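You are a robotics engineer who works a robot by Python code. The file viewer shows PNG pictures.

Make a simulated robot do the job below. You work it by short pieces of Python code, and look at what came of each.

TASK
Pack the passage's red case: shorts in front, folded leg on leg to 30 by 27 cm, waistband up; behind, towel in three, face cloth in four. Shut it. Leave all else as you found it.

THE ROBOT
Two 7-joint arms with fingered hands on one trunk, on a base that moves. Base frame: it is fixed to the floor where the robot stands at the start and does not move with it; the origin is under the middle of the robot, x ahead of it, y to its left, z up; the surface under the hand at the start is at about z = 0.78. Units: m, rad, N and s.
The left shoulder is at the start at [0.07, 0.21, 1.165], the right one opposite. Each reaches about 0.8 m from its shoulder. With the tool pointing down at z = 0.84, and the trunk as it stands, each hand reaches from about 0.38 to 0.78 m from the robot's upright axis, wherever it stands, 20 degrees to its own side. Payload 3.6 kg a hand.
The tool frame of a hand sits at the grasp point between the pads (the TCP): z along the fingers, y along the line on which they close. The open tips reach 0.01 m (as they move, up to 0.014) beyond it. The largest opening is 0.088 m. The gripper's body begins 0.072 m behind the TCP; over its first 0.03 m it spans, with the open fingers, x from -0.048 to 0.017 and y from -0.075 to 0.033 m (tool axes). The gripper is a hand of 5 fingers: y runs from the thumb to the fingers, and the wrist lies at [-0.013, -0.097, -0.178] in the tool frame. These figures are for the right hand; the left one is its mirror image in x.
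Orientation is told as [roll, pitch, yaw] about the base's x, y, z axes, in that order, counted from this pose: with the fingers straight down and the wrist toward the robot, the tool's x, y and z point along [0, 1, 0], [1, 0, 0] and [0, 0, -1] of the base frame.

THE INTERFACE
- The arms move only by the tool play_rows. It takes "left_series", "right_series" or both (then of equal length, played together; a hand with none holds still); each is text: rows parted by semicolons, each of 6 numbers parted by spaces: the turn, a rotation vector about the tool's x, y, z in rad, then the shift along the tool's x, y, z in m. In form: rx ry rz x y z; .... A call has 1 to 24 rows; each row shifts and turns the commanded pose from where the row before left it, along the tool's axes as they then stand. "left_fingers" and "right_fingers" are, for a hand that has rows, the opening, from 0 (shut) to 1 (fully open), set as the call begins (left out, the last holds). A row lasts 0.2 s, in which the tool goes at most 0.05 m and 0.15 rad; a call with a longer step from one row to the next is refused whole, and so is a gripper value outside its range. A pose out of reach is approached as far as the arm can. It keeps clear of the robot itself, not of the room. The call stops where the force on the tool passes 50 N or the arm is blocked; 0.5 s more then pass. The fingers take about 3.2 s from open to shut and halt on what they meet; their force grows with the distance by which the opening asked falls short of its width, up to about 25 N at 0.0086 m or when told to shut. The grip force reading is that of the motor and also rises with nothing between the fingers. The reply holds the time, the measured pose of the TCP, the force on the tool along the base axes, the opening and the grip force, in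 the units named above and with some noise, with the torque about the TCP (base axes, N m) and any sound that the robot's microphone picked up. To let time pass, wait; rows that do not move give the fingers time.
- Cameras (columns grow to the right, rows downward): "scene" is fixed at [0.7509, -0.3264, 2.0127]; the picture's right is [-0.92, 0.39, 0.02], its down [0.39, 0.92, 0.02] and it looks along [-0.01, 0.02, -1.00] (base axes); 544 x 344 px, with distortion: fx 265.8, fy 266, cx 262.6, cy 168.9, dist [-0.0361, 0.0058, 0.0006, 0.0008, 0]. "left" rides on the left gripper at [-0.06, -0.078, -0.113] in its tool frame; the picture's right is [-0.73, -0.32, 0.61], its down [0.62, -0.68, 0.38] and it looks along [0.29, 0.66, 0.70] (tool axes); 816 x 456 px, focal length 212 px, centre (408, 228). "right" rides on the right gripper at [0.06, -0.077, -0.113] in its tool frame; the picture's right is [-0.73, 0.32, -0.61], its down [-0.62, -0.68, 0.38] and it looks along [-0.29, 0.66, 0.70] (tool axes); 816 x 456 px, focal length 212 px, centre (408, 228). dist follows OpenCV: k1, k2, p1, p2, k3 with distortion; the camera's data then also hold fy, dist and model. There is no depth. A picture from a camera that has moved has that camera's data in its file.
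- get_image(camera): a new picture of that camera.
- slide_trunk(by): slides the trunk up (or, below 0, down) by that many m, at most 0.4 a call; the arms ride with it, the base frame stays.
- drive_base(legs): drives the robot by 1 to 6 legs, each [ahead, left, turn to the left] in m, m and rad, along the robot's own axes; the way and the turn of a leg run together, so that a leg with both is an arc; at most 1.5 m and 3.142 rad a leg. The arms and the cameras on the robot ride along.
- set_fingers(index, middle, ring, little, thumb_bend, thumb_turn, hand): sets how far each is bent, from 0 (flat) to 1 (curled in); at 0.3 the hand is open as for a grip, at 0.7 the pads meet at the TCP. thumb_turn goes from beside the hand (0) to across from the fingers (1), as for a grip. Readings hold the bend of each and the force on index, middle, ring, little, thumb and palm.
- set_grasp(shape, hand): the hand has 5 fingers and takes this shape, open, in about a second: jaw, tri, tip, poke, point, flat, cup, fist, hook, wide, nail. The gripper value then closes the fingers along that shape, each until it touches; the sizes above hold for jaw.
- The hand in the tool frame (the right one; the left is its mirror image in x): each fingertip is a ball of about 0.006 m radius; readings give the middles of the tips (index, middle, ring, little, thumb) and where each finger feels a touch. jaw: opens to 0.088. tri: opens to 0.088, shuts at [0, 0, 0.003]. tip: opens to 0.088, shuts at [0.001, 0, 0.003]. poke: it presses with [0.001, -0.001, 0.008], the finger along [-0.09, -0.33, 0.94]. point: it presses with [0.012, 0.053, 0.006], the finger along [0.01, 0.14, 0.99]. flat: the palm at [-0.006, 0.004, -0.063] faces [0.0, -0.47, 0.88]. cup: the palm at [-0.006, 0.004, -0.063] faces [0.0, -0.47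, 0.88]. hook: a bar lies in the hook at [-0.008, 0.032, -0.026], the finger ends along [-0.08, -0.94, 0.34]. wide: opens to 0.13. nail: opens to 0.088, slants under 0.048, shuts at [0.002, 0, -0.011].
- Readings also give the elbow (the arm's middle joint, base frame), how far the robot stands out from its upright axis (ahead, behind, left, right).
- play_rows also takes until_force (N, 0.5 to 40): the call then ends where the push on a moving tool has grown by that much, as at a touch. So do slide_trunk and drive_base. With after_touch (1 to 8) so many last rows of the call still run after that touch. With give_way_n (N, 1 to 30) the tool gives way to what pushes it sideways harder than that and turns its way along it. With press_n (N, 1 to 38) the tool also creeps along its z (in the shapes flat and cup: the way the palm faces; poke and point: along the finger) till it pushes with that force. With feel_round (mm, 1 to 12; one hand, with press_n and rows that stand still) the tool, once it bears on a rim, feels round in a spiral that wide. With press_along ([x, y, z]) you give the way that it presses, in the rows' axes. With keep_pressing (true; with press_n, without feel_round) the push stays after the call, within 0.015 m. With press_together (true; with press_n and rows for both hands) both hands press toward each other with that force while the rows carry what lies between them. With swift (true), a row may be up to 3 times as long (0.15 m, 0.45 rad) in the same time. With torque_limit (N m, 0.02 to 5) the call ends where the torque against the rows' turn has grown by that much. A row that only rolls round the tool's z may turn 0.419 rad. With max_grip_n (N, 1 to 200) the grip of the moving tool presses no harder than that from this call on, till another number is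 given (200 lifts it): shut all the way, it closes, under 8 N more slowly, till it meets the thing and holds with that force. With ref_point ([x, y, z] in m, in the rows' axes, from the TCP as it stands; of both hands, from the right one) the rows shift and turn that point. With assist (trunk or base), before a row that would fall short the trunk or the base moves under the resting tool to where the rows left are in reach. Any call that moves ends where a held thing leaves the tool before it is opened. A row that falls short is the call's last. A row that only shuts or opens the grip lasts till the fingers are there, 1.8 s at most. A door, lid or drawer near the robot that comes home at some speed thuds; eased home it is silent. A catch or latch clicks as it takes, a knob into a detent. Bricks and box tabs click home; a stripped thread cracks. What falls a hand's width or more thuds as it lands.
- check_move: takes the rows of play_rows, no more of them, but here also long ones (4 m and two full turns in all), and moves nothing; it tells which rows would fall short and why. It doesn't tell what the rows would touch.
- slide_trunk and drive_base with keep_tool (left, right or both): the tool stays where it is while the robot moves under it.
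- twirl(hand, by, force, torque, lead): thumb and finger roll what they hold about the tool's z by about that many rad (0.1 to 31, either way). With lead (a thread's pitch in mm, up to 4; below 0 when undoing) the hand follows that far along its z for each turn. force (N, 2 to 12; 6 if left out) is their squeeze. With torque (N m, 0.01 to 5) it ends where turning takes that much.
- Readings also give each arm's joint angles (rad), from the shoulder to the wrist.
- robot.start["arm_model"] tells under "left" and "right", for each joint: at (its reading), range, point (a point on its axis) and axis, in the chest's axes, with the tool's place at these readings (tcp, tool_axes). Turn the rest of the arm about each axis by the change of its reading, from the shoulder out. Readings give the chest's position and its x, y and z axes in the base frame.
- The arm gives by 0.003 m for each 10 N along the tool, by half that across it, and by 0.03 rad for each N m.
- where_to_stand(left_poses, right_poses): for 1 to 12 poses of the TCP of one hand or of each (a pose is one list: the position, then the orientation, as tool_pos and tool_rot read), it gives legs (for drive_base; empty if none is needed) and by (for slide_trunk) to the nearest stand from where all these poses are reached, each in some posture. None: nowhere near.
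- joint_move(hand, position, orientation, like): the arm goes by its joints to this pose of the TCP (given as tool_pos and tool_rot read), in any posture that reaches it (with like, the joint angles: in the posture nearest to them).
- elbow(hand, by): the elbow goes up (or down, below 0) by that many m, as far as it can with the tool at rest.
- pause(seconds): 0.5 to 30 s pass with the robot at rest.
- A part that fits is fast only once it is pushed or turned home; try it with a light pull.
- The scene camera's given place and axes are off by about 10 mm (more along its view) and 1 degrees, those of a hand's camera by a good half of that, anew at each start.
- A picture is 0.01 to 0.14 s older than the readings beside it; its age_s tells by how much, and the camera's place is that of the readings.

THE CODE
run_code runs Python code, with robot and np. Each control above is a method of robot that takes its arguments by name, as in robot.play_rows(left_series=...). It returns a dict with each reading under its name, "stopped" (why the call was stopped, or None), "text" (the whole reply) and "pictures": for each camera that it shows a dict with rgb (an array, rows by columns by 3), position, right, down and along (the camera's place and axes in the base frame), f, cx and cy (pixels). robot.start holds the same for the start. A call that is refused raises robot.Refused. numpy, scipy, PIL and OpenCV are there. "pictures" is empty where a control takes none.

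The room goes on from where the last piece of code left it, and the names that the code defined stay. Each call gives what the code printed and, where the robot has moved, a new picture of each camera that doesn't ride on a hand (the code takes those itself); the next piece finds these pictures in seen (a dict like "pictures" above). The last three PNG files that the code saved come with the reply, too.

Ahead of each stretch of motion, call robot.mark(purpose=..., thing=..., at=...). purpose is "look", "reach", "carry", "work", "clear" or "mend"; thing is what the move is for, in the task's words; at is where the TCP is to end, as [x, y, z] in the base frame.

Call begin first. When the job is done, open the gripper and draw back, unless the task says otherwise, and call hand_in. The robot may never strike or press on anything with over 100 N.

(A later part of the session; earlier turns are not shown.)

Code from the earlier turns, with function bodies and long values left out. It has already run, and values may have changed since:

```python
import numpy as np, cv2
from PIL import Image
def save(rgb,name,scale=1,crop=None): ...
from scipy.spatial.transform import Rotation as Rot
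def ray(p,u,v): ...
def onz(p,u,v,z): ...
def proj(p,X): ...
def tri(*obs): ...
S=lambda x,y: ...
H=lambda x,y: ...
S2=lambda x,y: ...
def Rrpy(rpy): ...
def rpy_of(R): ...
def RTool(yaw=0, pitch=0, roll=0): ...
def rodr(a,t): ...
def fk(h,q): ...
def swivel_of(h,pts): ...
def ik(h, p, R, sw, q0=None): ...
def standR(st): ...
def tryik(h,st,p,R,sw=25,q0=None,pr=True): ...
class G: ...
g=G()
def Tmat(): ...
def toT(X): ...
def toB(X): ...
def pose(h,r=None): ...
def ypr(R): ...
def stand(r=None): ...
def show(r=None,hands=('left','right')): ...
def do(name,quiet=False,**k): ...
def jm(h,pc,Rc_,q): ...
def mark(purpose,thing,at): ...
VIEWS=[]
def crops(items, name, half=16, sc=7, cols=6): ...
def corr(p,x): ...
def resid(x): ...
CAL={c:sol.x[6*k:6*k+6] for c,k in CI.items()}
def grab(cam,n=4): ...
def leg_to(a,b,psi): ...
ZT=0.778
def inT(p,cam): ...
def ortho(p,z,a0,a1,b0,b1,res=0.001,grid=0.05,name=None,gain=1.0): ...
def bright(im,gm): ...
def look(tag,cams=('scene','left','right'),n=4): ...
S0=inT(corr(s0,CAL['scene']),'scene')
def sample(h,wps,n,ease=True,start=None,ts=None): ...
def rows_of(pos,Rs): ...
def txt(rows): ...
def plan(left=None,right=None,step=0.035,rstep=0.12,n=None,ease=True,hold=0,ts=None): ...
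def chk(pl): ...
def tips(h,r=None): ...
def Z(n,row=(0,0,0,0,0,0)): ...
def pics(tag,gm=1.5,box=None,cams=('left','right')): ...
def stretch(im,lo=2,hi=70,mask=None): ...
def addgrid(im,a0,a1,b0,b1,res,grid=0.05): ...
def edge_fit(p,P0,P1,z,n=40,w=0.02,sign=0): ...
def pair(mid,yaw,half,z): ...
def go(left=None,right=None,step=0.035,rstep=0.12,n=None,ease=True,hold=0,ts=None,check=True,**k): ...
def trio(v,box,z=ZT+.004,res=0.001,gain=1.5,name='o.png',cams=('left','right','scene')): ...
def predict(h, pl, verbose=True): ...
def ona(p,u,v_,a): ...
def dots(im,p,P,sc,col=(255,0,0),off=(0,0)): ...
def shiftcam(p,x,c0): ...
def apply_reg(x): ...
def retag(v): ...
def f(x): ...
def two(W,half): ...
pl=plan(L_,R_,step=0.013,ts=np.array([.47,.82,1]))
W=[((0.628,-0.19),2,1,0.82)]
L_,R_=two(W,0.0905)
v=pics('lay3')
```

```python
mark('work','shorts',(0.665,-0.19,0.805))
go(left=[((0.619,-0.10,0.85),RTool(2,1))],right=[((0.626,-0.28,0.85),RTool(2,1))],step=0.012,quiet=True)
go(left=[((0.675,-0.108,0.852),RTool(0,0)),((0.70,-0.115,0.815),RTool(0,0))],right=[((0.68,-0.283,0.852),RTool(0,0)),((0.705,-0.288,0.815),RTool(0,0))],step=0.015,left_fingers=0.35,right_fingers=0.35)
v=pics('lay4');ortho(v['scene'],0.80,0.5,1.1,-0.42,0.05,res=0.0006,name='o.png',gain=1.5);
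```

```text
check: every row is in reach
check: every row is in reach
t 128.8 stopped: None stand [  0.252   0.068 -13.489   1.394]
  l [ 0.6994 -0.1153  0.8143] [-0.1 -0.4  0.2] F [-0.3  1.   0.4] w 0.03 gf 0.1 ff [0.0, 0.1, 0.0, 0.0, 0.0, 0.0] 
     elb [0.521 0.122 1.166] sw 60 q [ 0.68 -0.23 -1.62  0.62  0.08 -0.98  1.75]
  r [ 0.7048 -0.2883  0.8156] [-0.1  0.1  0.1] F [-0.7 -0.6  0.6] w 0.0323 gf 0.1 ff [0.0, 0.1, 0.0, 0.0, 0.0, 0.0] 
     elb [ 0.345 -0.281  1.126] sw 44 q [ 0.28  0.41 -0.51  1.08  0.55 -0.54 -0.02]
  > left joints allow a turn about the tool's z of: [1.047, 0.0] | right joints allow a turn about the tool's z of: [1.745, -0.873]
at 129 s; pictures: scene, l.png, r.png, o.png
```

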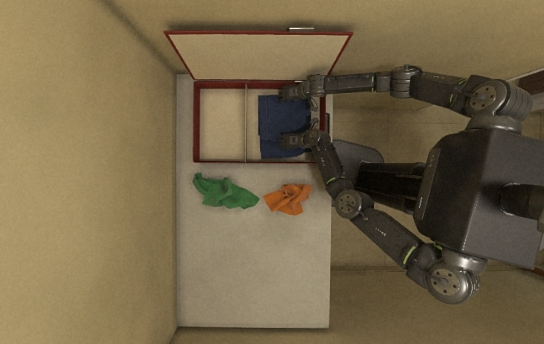

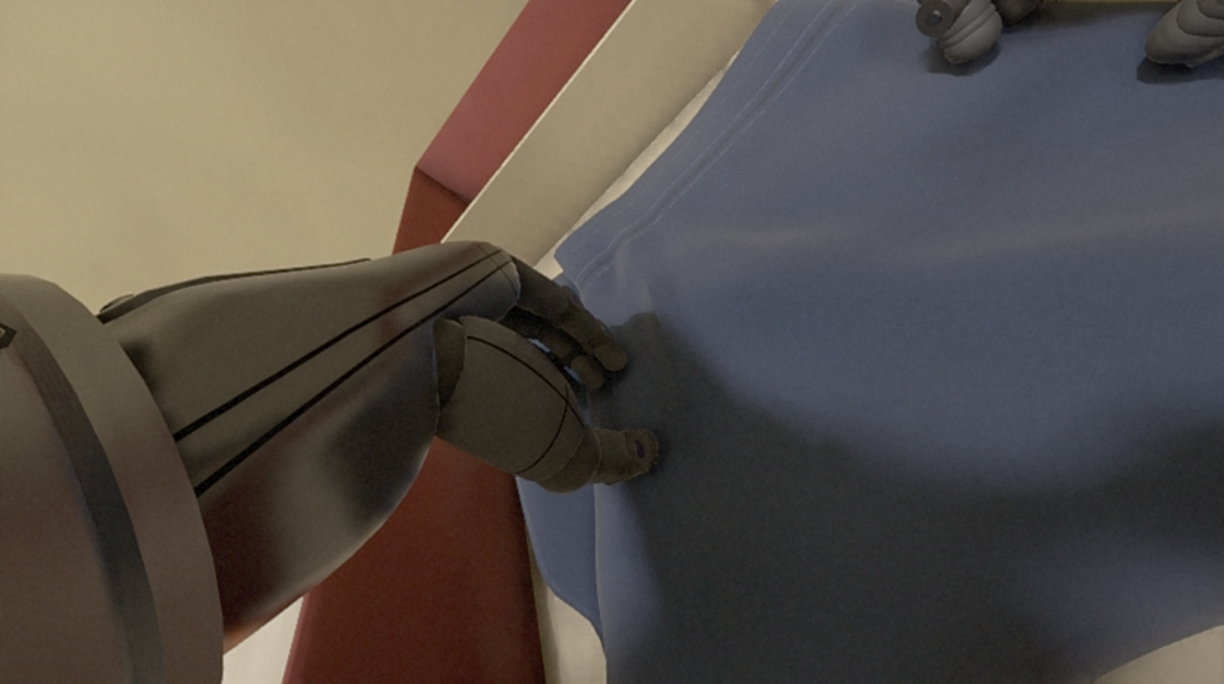

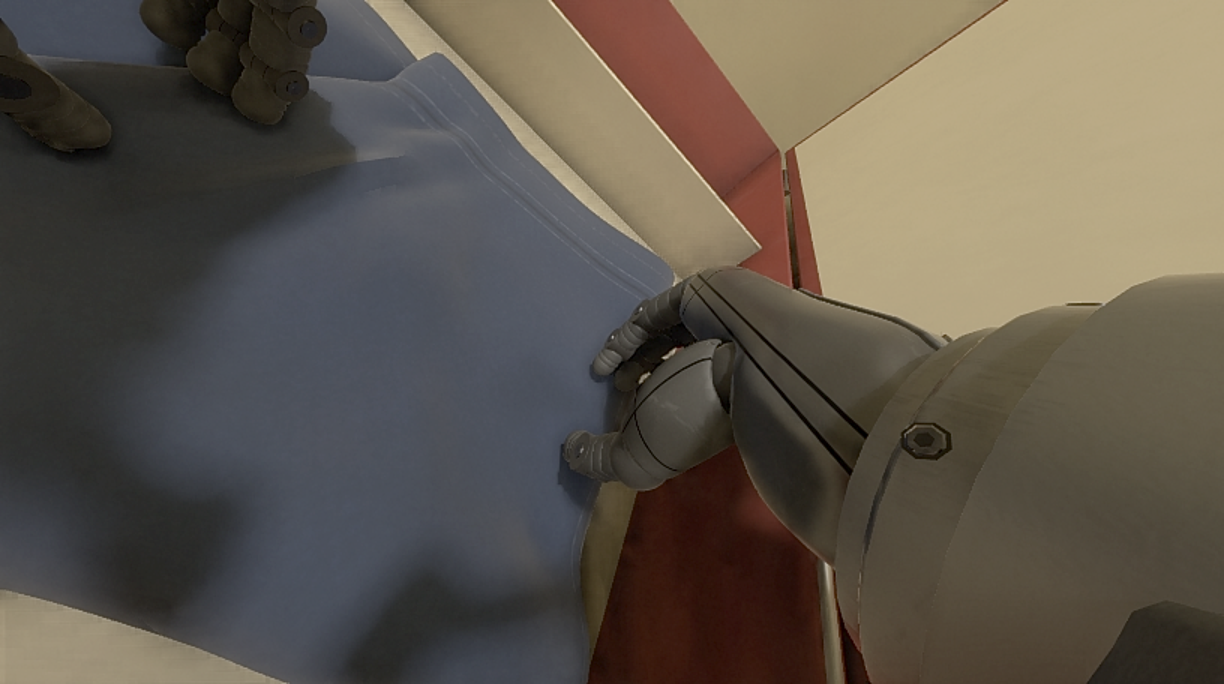

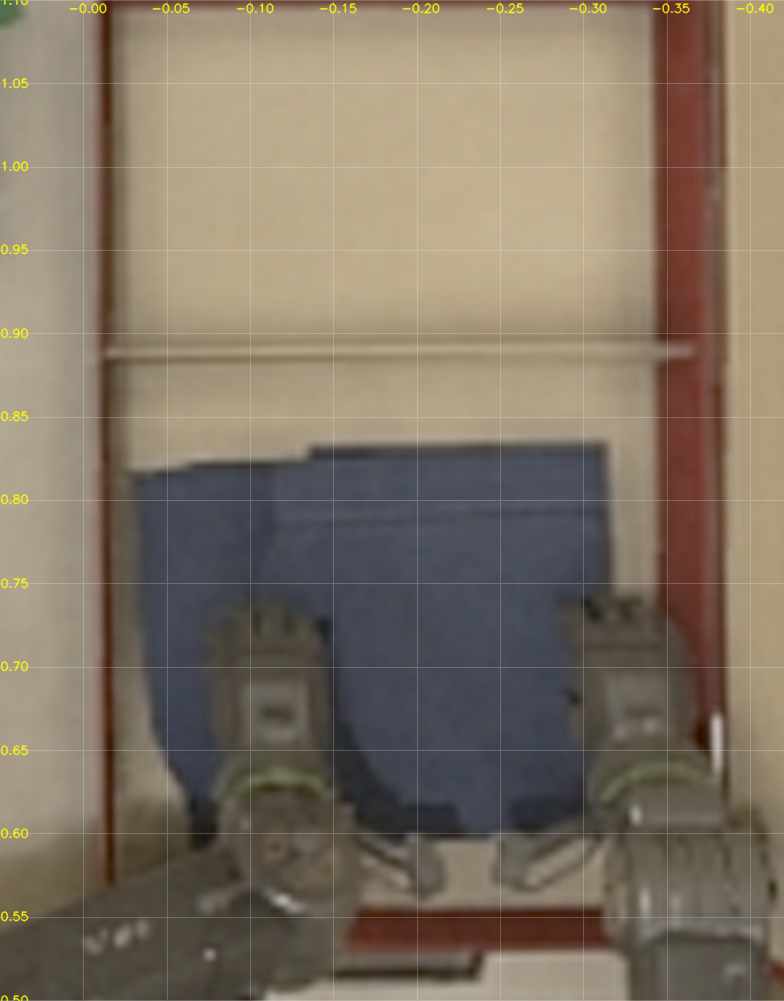

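```python
do('play_rows',left_series=Z(2,(0,0,0,0,0,0.003))+'; '+Z(6),right_series=Z(2,(0,0,0,0,0,0.003))+'; '+Z(6),press_n=2.5)
rr=Z(6,(0,0,0,0,-0.0033,0))
do('play_rows',left_series=rr,right_series=rr,press_n=2.5)
v=pics('lay5');ortho(v['scene'],0.80,0.5,1.1,-0.42,0.05,res=0.0006,name='o.png',gain=1.5);
```

```text
t 130.1 stopped: stopped in row 5 (left hand): the arm was blocked (upper arm on the robot's body); the commanded pose is now the measured one stand [  0.252   0.068 -13.489   1.394]
  l [ 0.7003 -0.114   0.8076] [-0.1 -0.4  0.2] F [0.  0.2 0.1] w 0.0302 gf 0.0 ff [0.0, 0.0, 0.1, 0.0, 0.0, 0.0] 
     elb [0.516 0.114 1.167] sw 61 q [ 0.67 -0.26 -1.62  0.54  0.08 -0.94  1.75]
  r [ 0.7048 -0.2879  0.8083] [0.  0.2 0. ] F [ 0.2 -0.3  0.5] w 0.0323 gf 0.1 ff [0.0, 0.0, 0.1, 0.0, 0.0, 0.1] 
     elb [ 0.348 -0.278  1.125] sw 44 q [ 0.3   0.4  -0.52  1.03  0.56 -0.52 -0.04]
  > left joints allow a turn about the tool's z of: [1.047, 0.0] | right joints allow a turn about the tool's z of: [1.745, -0.873] | the left upper arm leant on something, up to 50 N | hardest press of base, trunk or arm so far: 49 N | stops so far: 1 | stopped in row 5 (left hand): the arm was blocked (upper arm on the robot's body); the commanded pose is now the measured one
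t 132.1 stopped: None stand [  0.252   0.069 -13.489   1.394]
  l [ 0.6812 -0.113   0.8044] [ 0.  -0.3  0.2] F [0.8 0.1 2. ] w 0.0315 gf 0.1 ff [0.0, 0.0, 0.1, 0.1, 0.1, 0.0] 
     elb [0.514 0.125 1.159] sw 59 q [ 0.65 -0.22 -1.63  0.64  0.04 -1.    1.79]
  r [ 0.6852 -0.2884  0.8047] [-0.1  0.2  0. ] F [ 1.1 -0.3  1.6] w 0.0313 gf 0.0 ff [0.0, 0.0, 0.1, 0.1, 0.2, 0.1] 
     elb [ 0.329 -0.282  1.122] sw 45 q [ 0.23  0.43 -0.51  1.1   0.54 -0.51 -0.02]
  > left joints allow a turn about the tool's z of: [1.222, 0.0] | right joints allow a turn about the tool's z of: [1.745, -0.873] | the left upper arm leant on something, up to 5 N | hardest press of base, trunk or arm so far: 49 N | stops so far: 1
at 133 s; hardest press of base, trunk or arm so far: 49 N; pictures: scene, l.png, r.png, o.png
```

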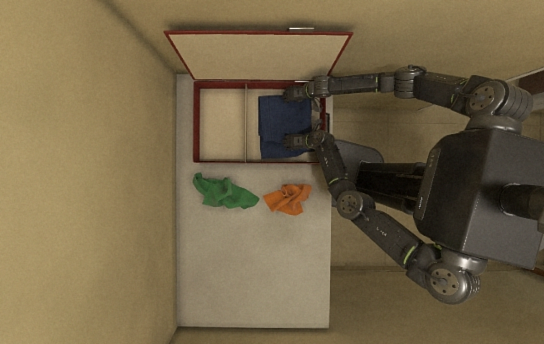

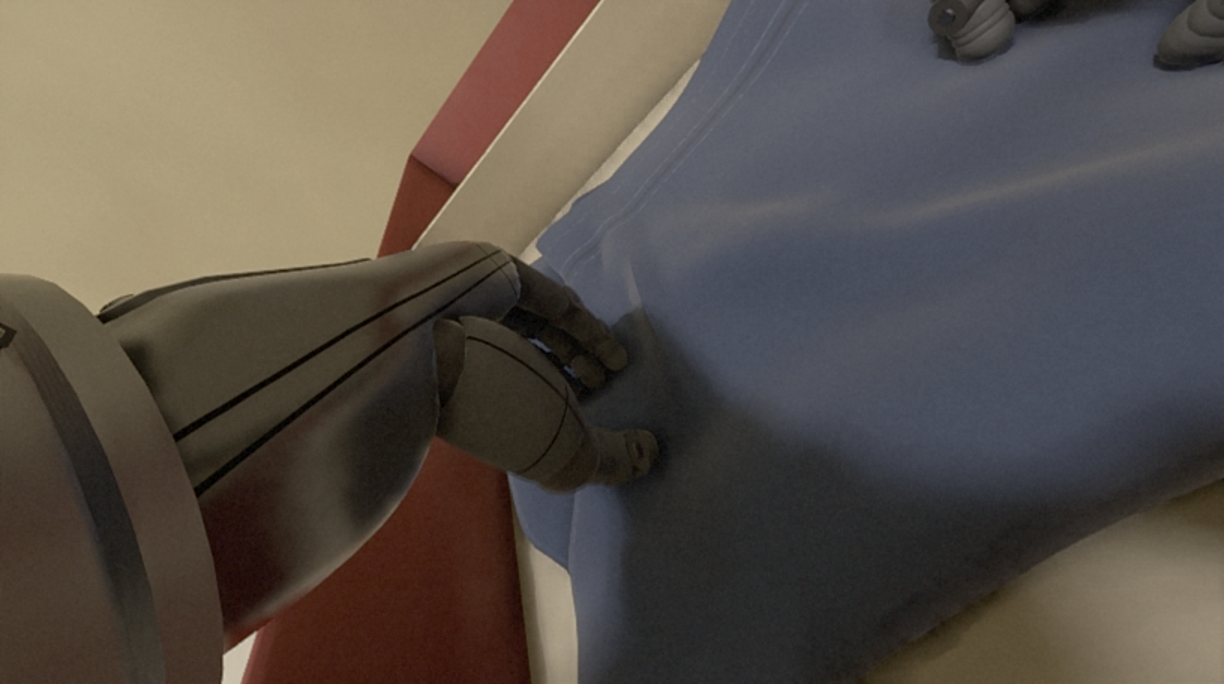

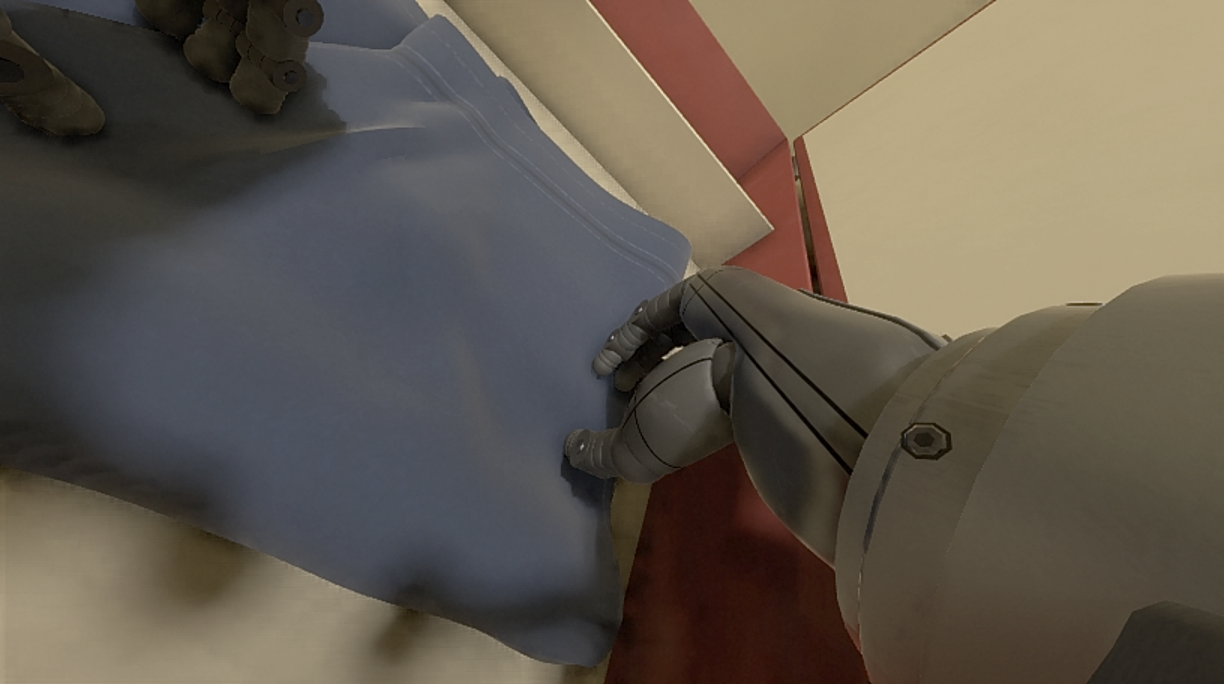

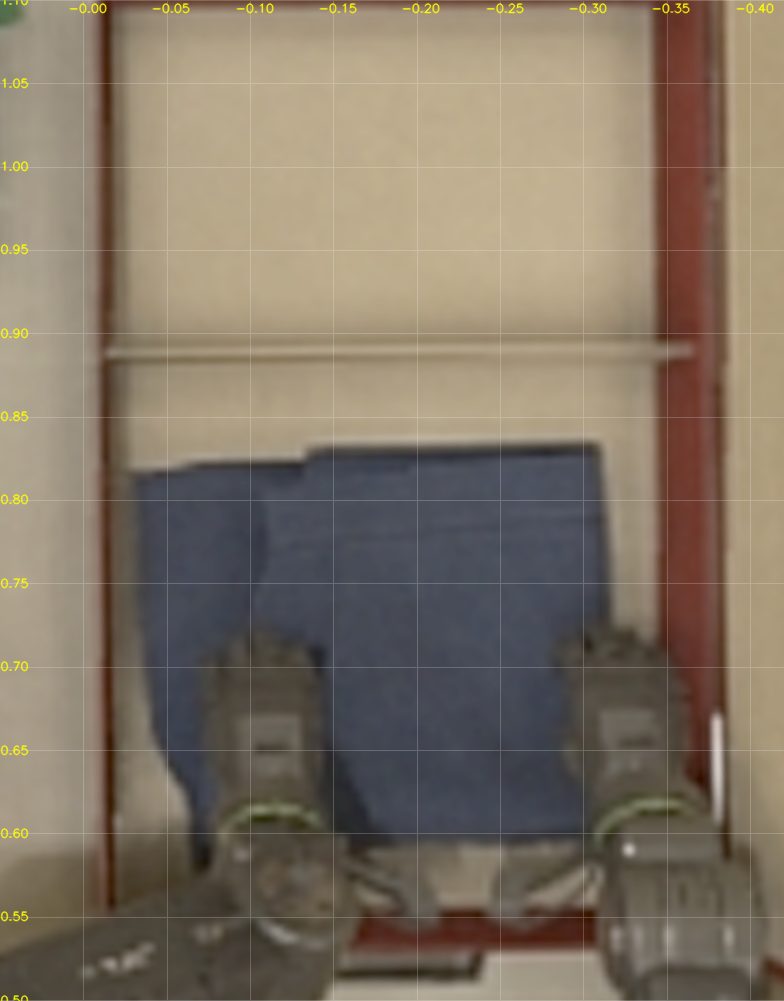

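```python
def predict(h,pl,verbose=True):
    rows=np.array([[float(x) for x in r.split()] for r in pl[h+'_series'].split(';')])
    q=np.array(g.last[h+'_joint angles'],float);p,R,_,_=fk(h,q);Rc,c=standR(stand());out=[]
    for r in rows:
        p=p+R@r[3:];R=R@Rot.from_rotvec(r[:3]).as_matrix()
        for it in range(8):
            pp,RR,pts,ax=fk(h,q);e=np.r_[p-pp,Rot.from_matrix(R@RR.T).as_rotvec()*0.3]
            J=np.vstack([np.cross(ax,pp-pts).T,ax.T*0.3]);q=q+J.T@np.linalg.solve(J@J.T+1e-4*np.eye(6),e)
        pts=fk(h,q)[2];out.append(np.r_[Rc@pts[3]+c,swivel_of(h,pts),q,Rc@pts[5]+c])
    o=np.array(out)
    if verbose: print(' pred',h[0],'q6 max %.2f'%np.abs(o[:,9]).max(),'q2 min %.2f'%o[:,5].min(),'q4 %.2f..%.2f'%(o[:,7].min(),o[:,7].max()),'elb b %.2f..%.2f zmin %.2f'%(o[:,1].min(),o[:,1].max(),o[:,2].min()),'sw end %.0f'%o[-1,3],'q end',o[-1,4:11].round(2))
    return o
def go(left=None,right=None,step=0.035,rstep=0.12,n=None,ease=True,hold=0,ts=None,check=True,q6=1.41,q2=-0.12,eb=(-0.345,0.685),dry=False,**k):
    pl=plan(left,right,step,rstep,n,ease,hold,ts);bad=[]
    for h in ('left','right'):
        if h+'_series' in pl:
            o=predict(h,pl,verbose=dry or not k.get('quiet'))
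            if np.abs(o[:,9]).max()>q6: bad.append(h+' q6 %.2f'%np.abs(o[:,9]).max())
            if o[:,5].min()<q2: bad.append(h+' q2 %.2f'%o[:,5].min())
            if o[:,1].min()<eb[0] or o[:,1].max()>eb[1]: bad.append(h+' elbow')
    if check and not chk(pl): bad.append('reach')
    if dry: print('dry',bad);return
    if bad: raise RuntimeError(str(bad))
    r=do('play_rows',**pl,**k)
    if r['stopped'] and 'until_force' not in k: raise RuntimeError(r['stopped'])
    return r
mark('clear','shorts',(0.72,-0.15,0.96))
L_=[((0.678,-0.108,0.86),RTool(-2,0)),((0.69,-0.07,0.93),RTool(-10,5)),((0.78,0.12,0.97),RTool(-15,12))]
R_=[((0.685,-0.286,0.86),RTool(0,0)),((0.70,-0.275,0.93),RTool(0,5)),((0.76,-0.22,0.97),RTool(0,12))]
go(L_,R_,ts=np.array([.2,.45,1]),q2=-0.24,left_fingers=0.7,right_fingers=0.7)
v=pics('clear1',box=(0.45,1.25,-0.45,0.4))
```

```text
pred l q6 max 1.37 q2 min -0.16 q4 0.78..1.87 elb b 0.14..0.42 zmin 1.16 sw end 90 q end [ 0.9   0.85 -1.64  1.86 -0.02 -0.99  1.61]
 pred r q6 max 0.86 q2 min 0.38 q4 1.18..1.67 elb b -0.31..-0.27 zmin 1.12 sw end 32 q end [ 0.24  0.38 -0.43  1.62  0.26 -0.84  0.24]
check: every row is in reach
t 137.1 stopped: None stand [  0.252   0.071 -13.489   1.394]
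  l [0.7802 0.119  0.9696] [-15.1  11.8   0.1] F [0.2 0.7 0.5] w 0.0636 gf 0.1 ff [0.0, 0.1, 0.1, 0.1, 0.1, 0.1] 
     elb [0.585 0.421 1.25 ] sw 89 q [ 0.89  0.84 -1.63  1.86 -0.01 -1.    1.6 ]
  r [ 0.7603 -0.2181  0.9697] [ 0.1 12.  -0. ] F [-0.6 -0.1  0.2] w 0.0607 gf 0.0 ff [0.0, 0.0, 0.0, 0.0, 0.1, 0.0] 
     elb [ 0.336 -0.27   1.119] sw 32 q [ 0.24  0.38 -0.42  1.62  0.26 -0.84  0.24]
  > left joints allow a turn about the tool's z of: [5.934, -0.524] | right joints allow a turn about the tool's z of: [1.047, -2.269] | hardest press of base, trunk or arm so far: 49 N | stops so far: 1
at 137 s; hardest press of base, trunk or arm so far: 49 N; pictures: scene, l.png, r.png, o.png
```

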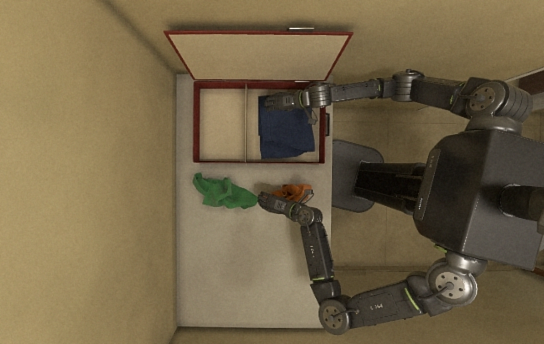

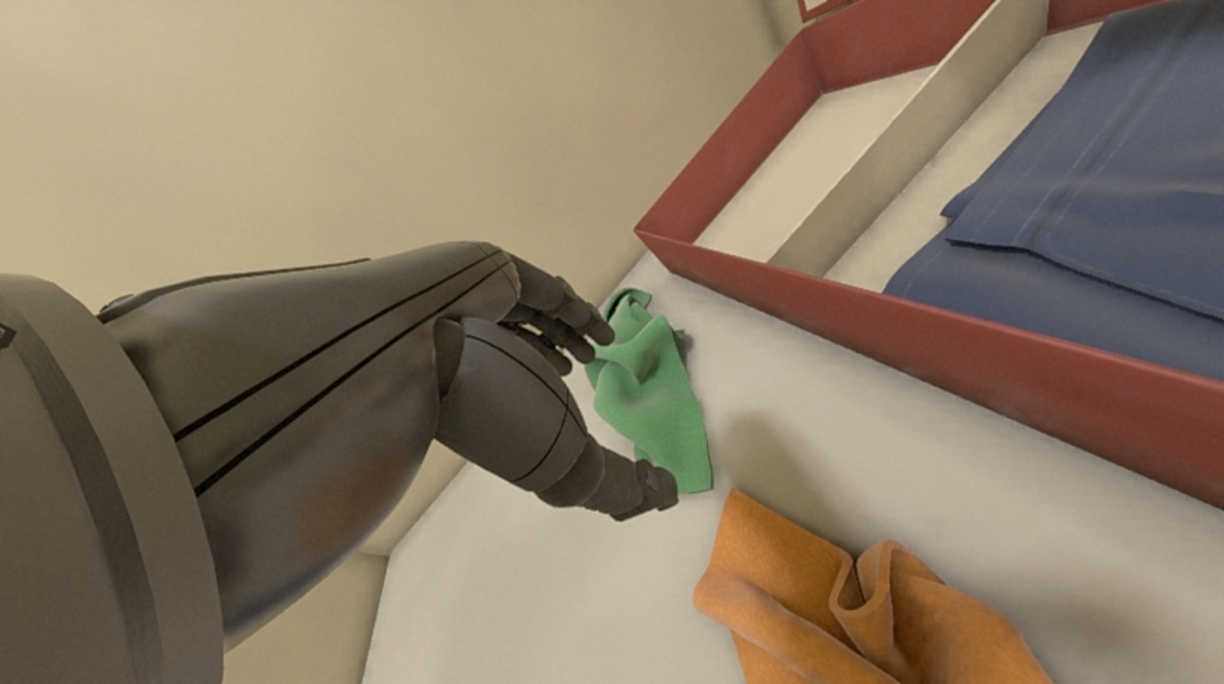

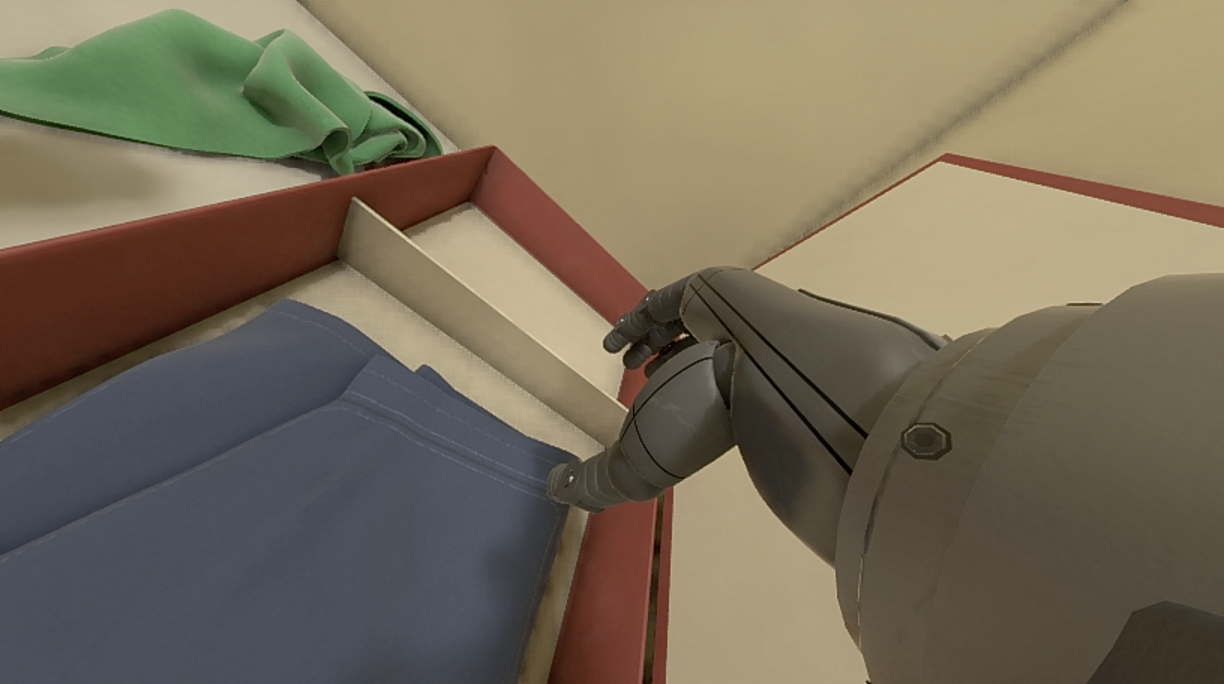

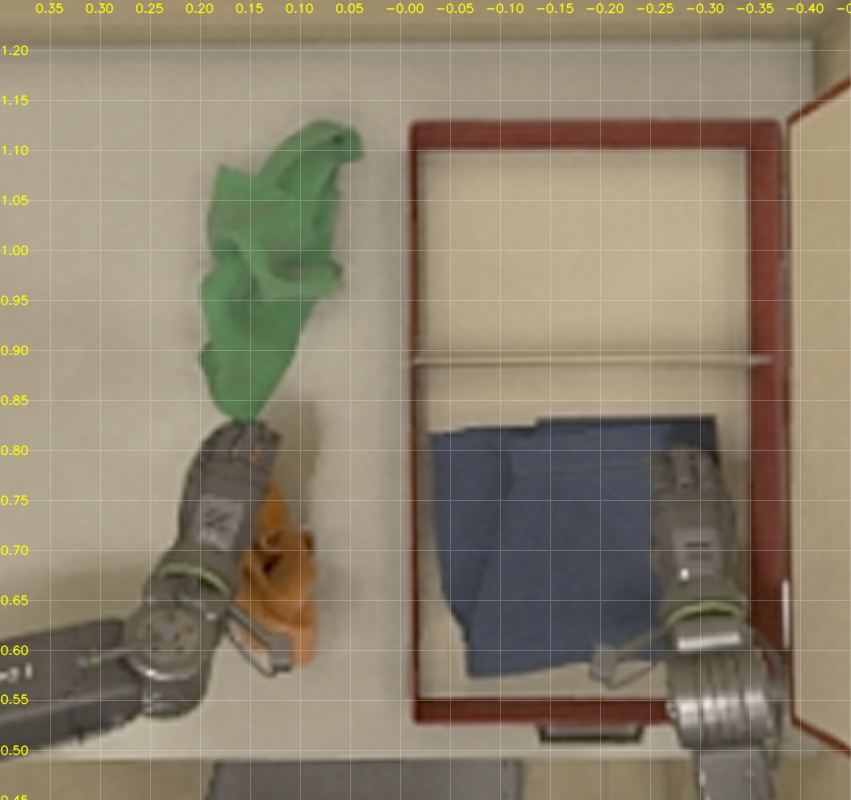

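```python
for V in VIEWS[:2]:
    if 'B' not in V:
        for c in ('scene','left','right'):
            q=corr(V[c],CAL[c]);V[c]=inT(q,'scene')
        V['B']={}
def around(p,X,rad,out=440,gm=1.4):
    X=np.array(X,float);d=np.linalg.norm(X-p['position']);z=(X-p['position'])/d
    if z@p['along']<0.2: return None
    up=np.array([0,0,1.]) if abs(z[2])<0.93 else np.array([1.,0,0])
    x=np.cross(z,up);x/=np.linalg.norm(x);y=np.cross(z,x)
    t=np.linspace(-rad,rad,out);uu,vv=np.meshgrid(t,t)
    P=X+uu.reshape(-1,1)*x+vv.reshape(-1,1)*y
    Y=P-p['position'];ok=Y@p['along']>0.01
    c=np.stack([Y@p['right'],Y@p['down'],Y@p['along']],1);xx=c[:,0]/c[:,2];yy=c[:,1]/c[:,2]
    if 'dist' in p:
        k1,k2,p1,p2,k3=p['dist'];r2=xx*xx+yy*yy;f=1+k1*r2+k2*r2*r2
        xx,yy=xx*f+2*p1*xx*yy+p2*(r2+2*xx*xx),yy*f+p1*(r2+2*yy*yy)+2*p2*xx*yy
    u=xx*p['f']+p['cx'];w=yy*p.get('fy',p['f'])+p['cy'];u[~ok]=-10
    im=cv2.remap(p['rgb'],u.reshape(out,out).astype(np.float32),w.reshape(out,out).astype(np.float32),cv2.INTER_CUBIC)
    im=bright(im,gm)
    cam=dict(position=p['position'],right=x,down=y,along=z,f=d/(2*rad)*(out-1),cx=(out-1)/2,cy=(out-1)/2,rgb=im)
    return cam
cand=[]
for i,V in enumerate(VIEWS):
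    for c in ('left','right'):
        if c not in V: continue
        im=V[c]['rgb'].astype(int);n=((im[...,1]>im[...,0]+15)&(im[...,1]>im[...,2]+10)).sum()
        if n>1200: cand.append((i,c,V['tag'],n))
print(cand)
```

```text
[(0, 'right', 'start', np.int64(3477)), (1, 'left', 'ready', np.int64(1995)), (2, 'right', 'stand1', np.int64(7246)), (3, 'right', 'stand1', np.int64(7214)), (4, 'right', 'pre1', np.int64(1945)), (5, 'right', 'pinch1', np.int64(3851)), (6, 'right', 'lift1', np.int64(7820)), (7, 'right', 'mid1', np.int64(1946)), (14, 'right', 'rake3', np.int64(1749)), (15, 'right', 'smooth0', np.int64(1790)), (22, 'left', 'overcase', np.int64(3500)), (23, 'left', 'lay1', np.int64(2343)), (28, 'left', 'clear1', np.int64(6227)), (28, 'right', 'clear1', np.int64(16902))]
at 137 s; hardest press of base, trunk or arm so far: 49 N; pictures: none, as the robot has not moved
```

```python
TV=[around(VIEWS[i][c],(0.98,0.13,0.80),0.17,out=500) for i,c in ((0,'right'),(3,'right'),(6,'right'),(28,'left'),(28,'right'),(22,'left'))]
Image.fromarray(np.vstack([np.hstack([t['rgb'] for t in TV[:3]]),np.hstack([t['rgb'] for t in TV[3:]])])).save('c.png')
acc=np.mean([VIEWS[i]['scene']['rgb'].astype(float) for i in (0,1,10,11,12,13,22,23,24,25,26)],0);SA=dict(S0);SA['rgb']=acc.astype(np.uint8)
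im=ortho(SA,0.80,0.55,1.17,-0.02,0.30,res=0.0005,gain=1.0,grid=0)
im=np.clip((im.astype(float)-20)*1.7,0,255).astype(np.uint8)
Image.fromarray(addgrid(im,0.55,1.17,-0.02,0.30,0.0005)).save('o.png')
```

```text
at 137 s; hardest press of base, trunk or arm so far: 49 N; pictures: c.png, o.png
```

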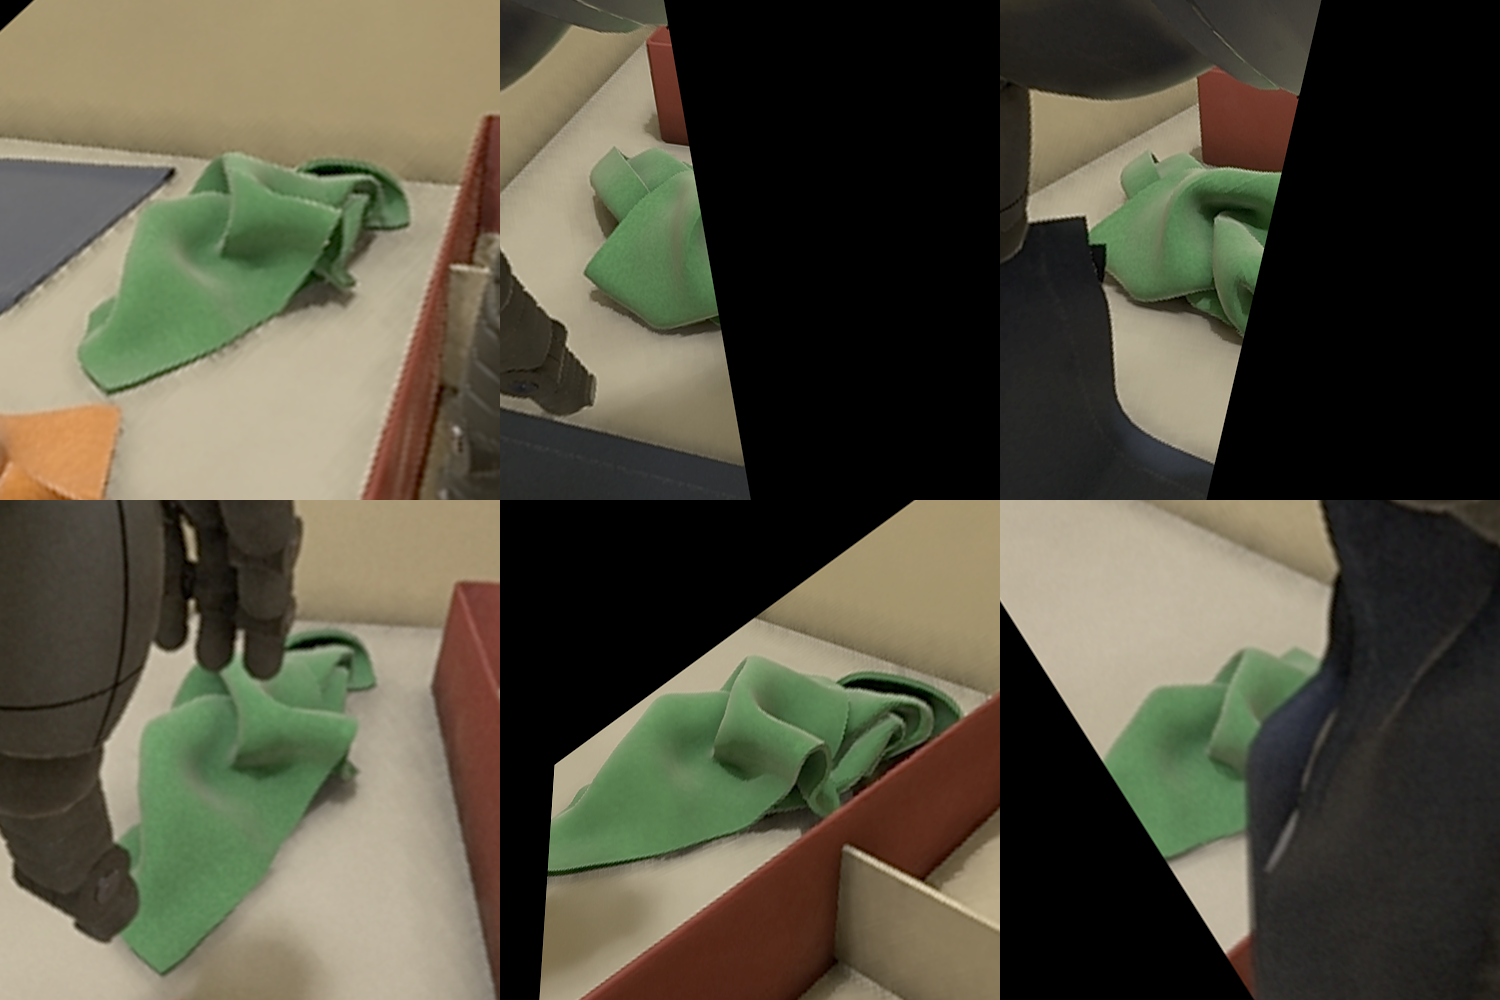

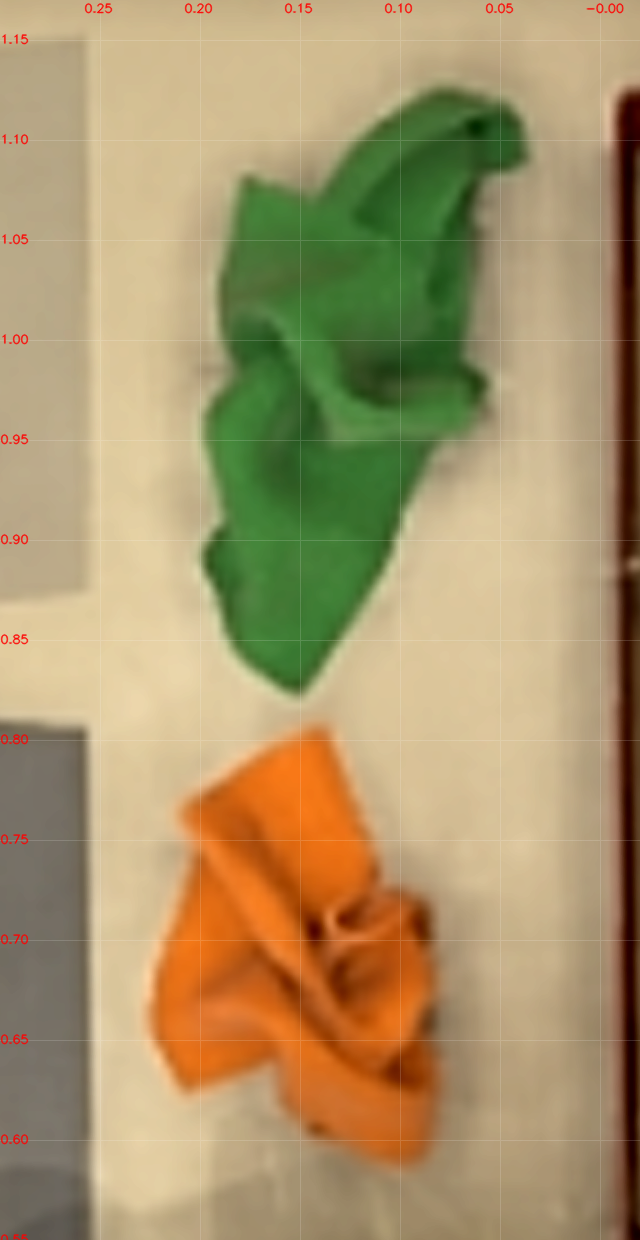

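```python
mark('reach','towel',(0.855,0.15,0.79))
do('elbow',hand='left',by=-0.14)
assert swivel_of('left',fk('left',g.last['left_joint angles'])[2])<50
do('drive_base',legs=[leg_to(0.30,0.235,8)])
v=pics('stT')
trio(v,(0.55,1.25,-0.1,0.6),z=ZT+.002)
```

```text
t 139.0 stopped: None stand [  0.252   0.07  -13.484   1.394]
  l [0.7804 0.1193 0.9697] [-15.1  11.7  -0. ] F [-0.1  0.4 -0.3] w 0.0636 gf 0.1 ff [0.0, 0.0, 0.1, 0.1, 0.0, 0.1] 
     elb [0.44  0.364 1.114] sw 34 q [ 0.08  0.44 -0.48  1.86 -0.04 -0.97  0.64]
  r [ 0.7603 -0.2182  0.9696] [ 0.1 12.  -0. ] F [-0.5  0.2 -0.1] w 0.0607 gf 0.1 ff [0.0, 0.0, 0.1, 0.1, 0.0, 0.0] 
     elb [ 0.336 -0.27   1.119] sw 32 q [ 0.24  0.38 -0.42  1.61  0.26 -0.84  0.24]
  > hardest press of base, trunk or arm so far: 49 N | stops so far: 1
t 141.0 stopped: None stand [0.3   0.236 7.765 1.394]
  l [0.7753 0.4718 0.9694] [ 6.2 11.8  0. ] F [ 0.1  0.  -0.5] w 0.0636 gf 0.1 ff [0.1, 0.1, 0.0, 0.1, 0.1, 0.0] 
     elb [0.369 0.575 1.114] sw 34 q [ 0.08  0.44 -0.48  1.86 -0.04 -0.97  0.64]
  r [0.8787 0.1504 0.9698] [21.4 12.  -0.1] F [0.4 0.6 0.9] w 0.0607 gf 0.1 ff [0.0, 0.1, 0.1, 0.0, 0.0, 0.1] 
     elb [ 0.502 -0.053  1.119] sw 32 q [ 0.24  0.38 -0.42  1.62  0.26 -0.84  0.24]
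  > hardest press of base, trunk or arm so far: 49 N | stops so far: 1
at 141 s; hardest press of base, trunk or arm so far: 49 N; pictures: scene, l.png, r.png, o.png
```

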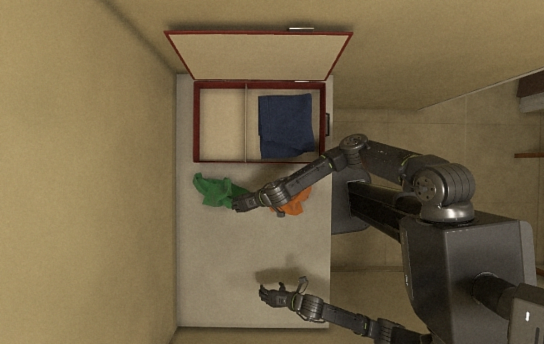

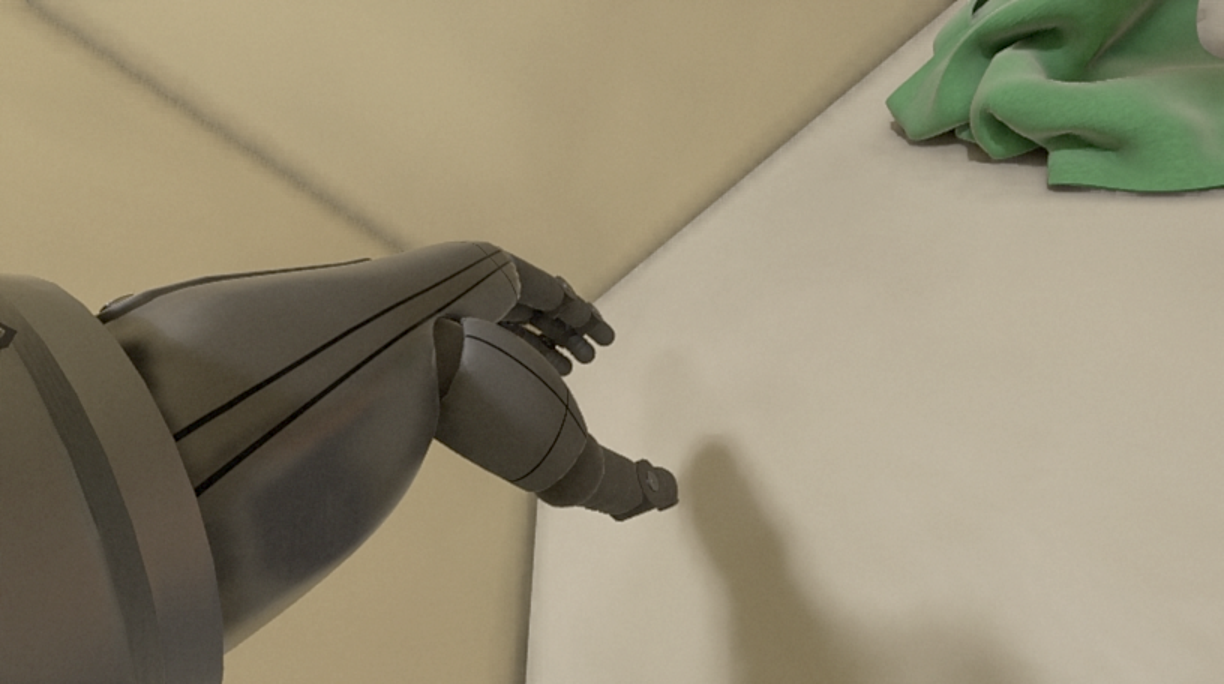

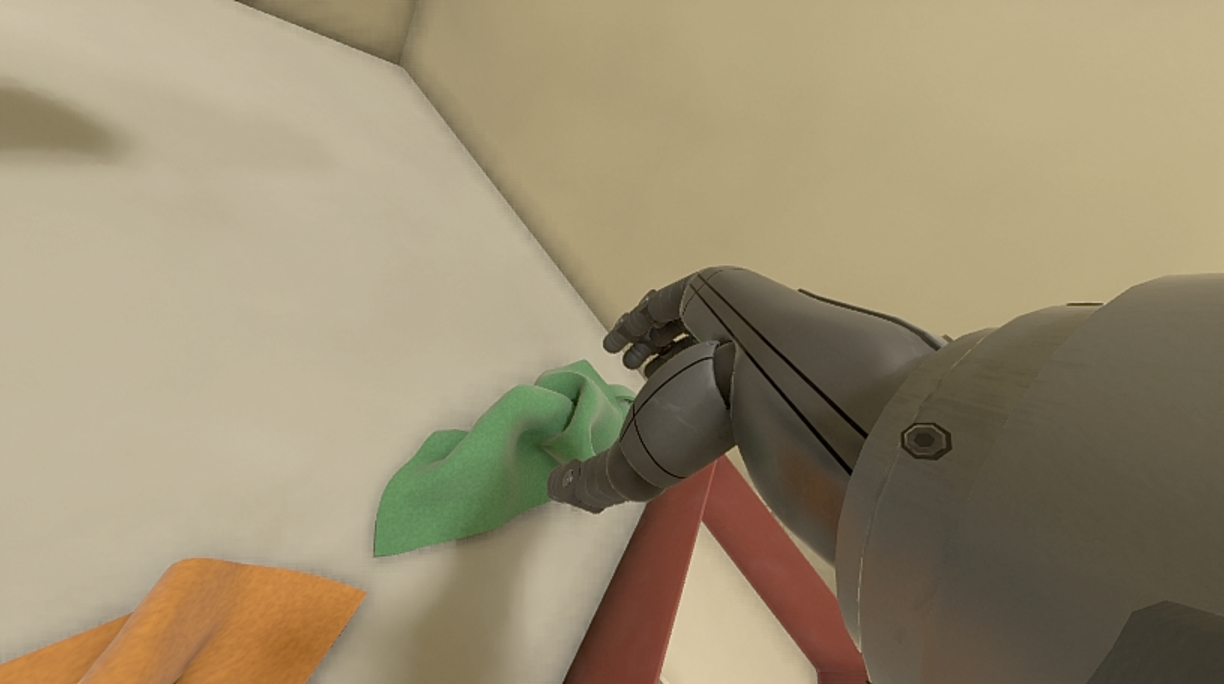

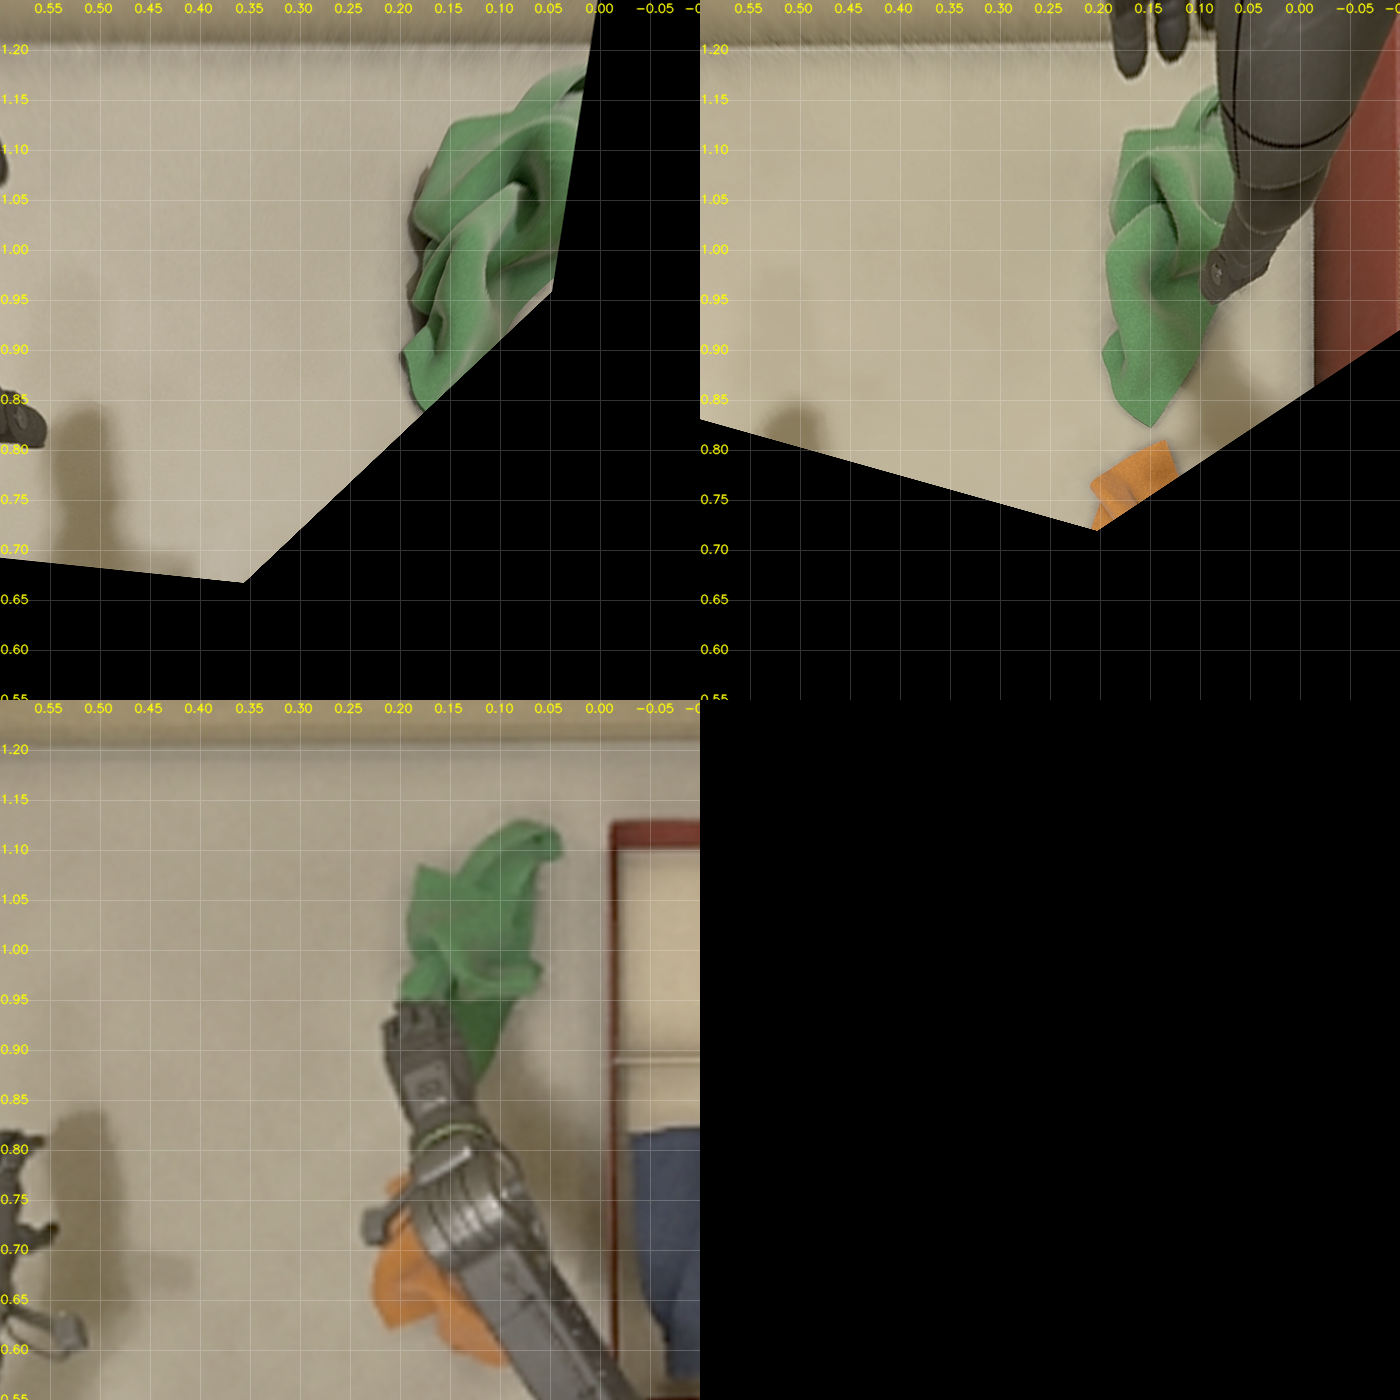

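```python
def pinch(hands,n=7,opening=0.43,shift=0.0,dz=0.003):
    k={h+'_series':Z(2,(0,0,0,0,0,dz))+'; '+Z(5) for h in hands}
    r=do('play_rows',quiet=True,press_n=n,**k)
    if r['stopped']: show();raise RuntimeError(r['stopped'])
    print('touch z',[round(pose(h)[0][2],4) for h in hands],[np.round(r[h+'_ft_force'],1) for h in hands])
    m=int(opening*3.2/0.2)+1
    sh=shift if isinstance(shift,dict) else {h:shift for h in hands}
    k={h+'_series':Z(m,(0,0,0,0,sh[h]/m,0))+'; '+Z(3) for h in hands};k.update({h+'_fingers':0 for h in hands})
    r=do('play_rows',press_n=n,**k)
    if r['stopped']: raise RuntimeError(r['stopped'])
go(right=[((0.86,0.153,0.86),RTool(8,3)),((0.857,0.153,0.802),RTool(3,0))],right_fingers=0.45,step=0.025)
pinch(['right'],7,0.45)
v=pics('pinchA',cams=('right',))
```

```text
pred r q6 max 0.84 q2 min 0.07 q4 0.94..1.59 elb b -0.04..0.04 zmin 1.10 sw end 14 q end [ 0.3   0.07 -0.34  0.94 -0.17 -0.62  0.55]
check: every row is in reach
t 143.8 stopped: None stand [0.3   0.234 7.753 1.394]
  l [0.7753 0.4704 0.9698] [ 6.2 11.8  0.1] F [-0.3 -0.   0. ] w 0.0636 gf 0.0 ff [0.1, 0.0, 0.1, 0.0, 0.0, 0.1] 
     elb [0.369 0.575 1.114] sw 34 q [ 0.08  0.44 -0.48  1.86 -0.04 -0.97  0.64]
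  r [0.8572 0.1519 0.8019] [ 2.9 -0.   0.1] F [-0.  -0.2 -0.3] w 0.0397 gf 0.0 ff [0.0, 0.0, 0.0, 0.0, 0.0, 0.0] 
     elb [0.522 0.026 1.113] sw 23 q [ 0.33  0.13 -0.48  0.94 -0.13 -0.63  0.67]
  > right joints allow a turn about the tool's z of: [0.873, -0.524] | hardest press of base, trunk or arm so far: 49 N | stops so far: 1
touch z [np.float64(0.7923)] [array([-1.3,  0.1,  8. ])]
t 150.0 stopped: None stand [0.299 0.234 7.753 1.394]
  l [0.7749 0.4705 0.9702] [ 6.2 11.8  0.1] F [ 0.7  0.1 -0.2] w 0.0636 gf 0.1 ff [0.0, 0.0, 0.0, 0.0, 0.0, 0.0] 
     elb [0.37  0.575 1.114] sw 33 q [ 0.08  0.44 -0.48  1.85 -0.04 -0.97  0.64]
  r [0.8586 0.1518 0.7927] [3.  0.3 0.1] F [-0.6 -0.9  7.7] w 0.0 gf 25.1 ff [0.0, 0.1, 0.0, 0.0, 0.0, 0.0] 
     elb [0.528 0.032 1.116] sw 22 q [ 0.35  0.11 -0.48  0.86 -0.16 -0.58  0.68]
  > right joints allow a turn about the tool's z of: [0.873, -0.349] | hardest press of base, trunk or arm so far: 49 N | stops so far: 1
at 150 s; hardest press of base, trunk or arm so far: 49 N; pictures: scene, r.png
```

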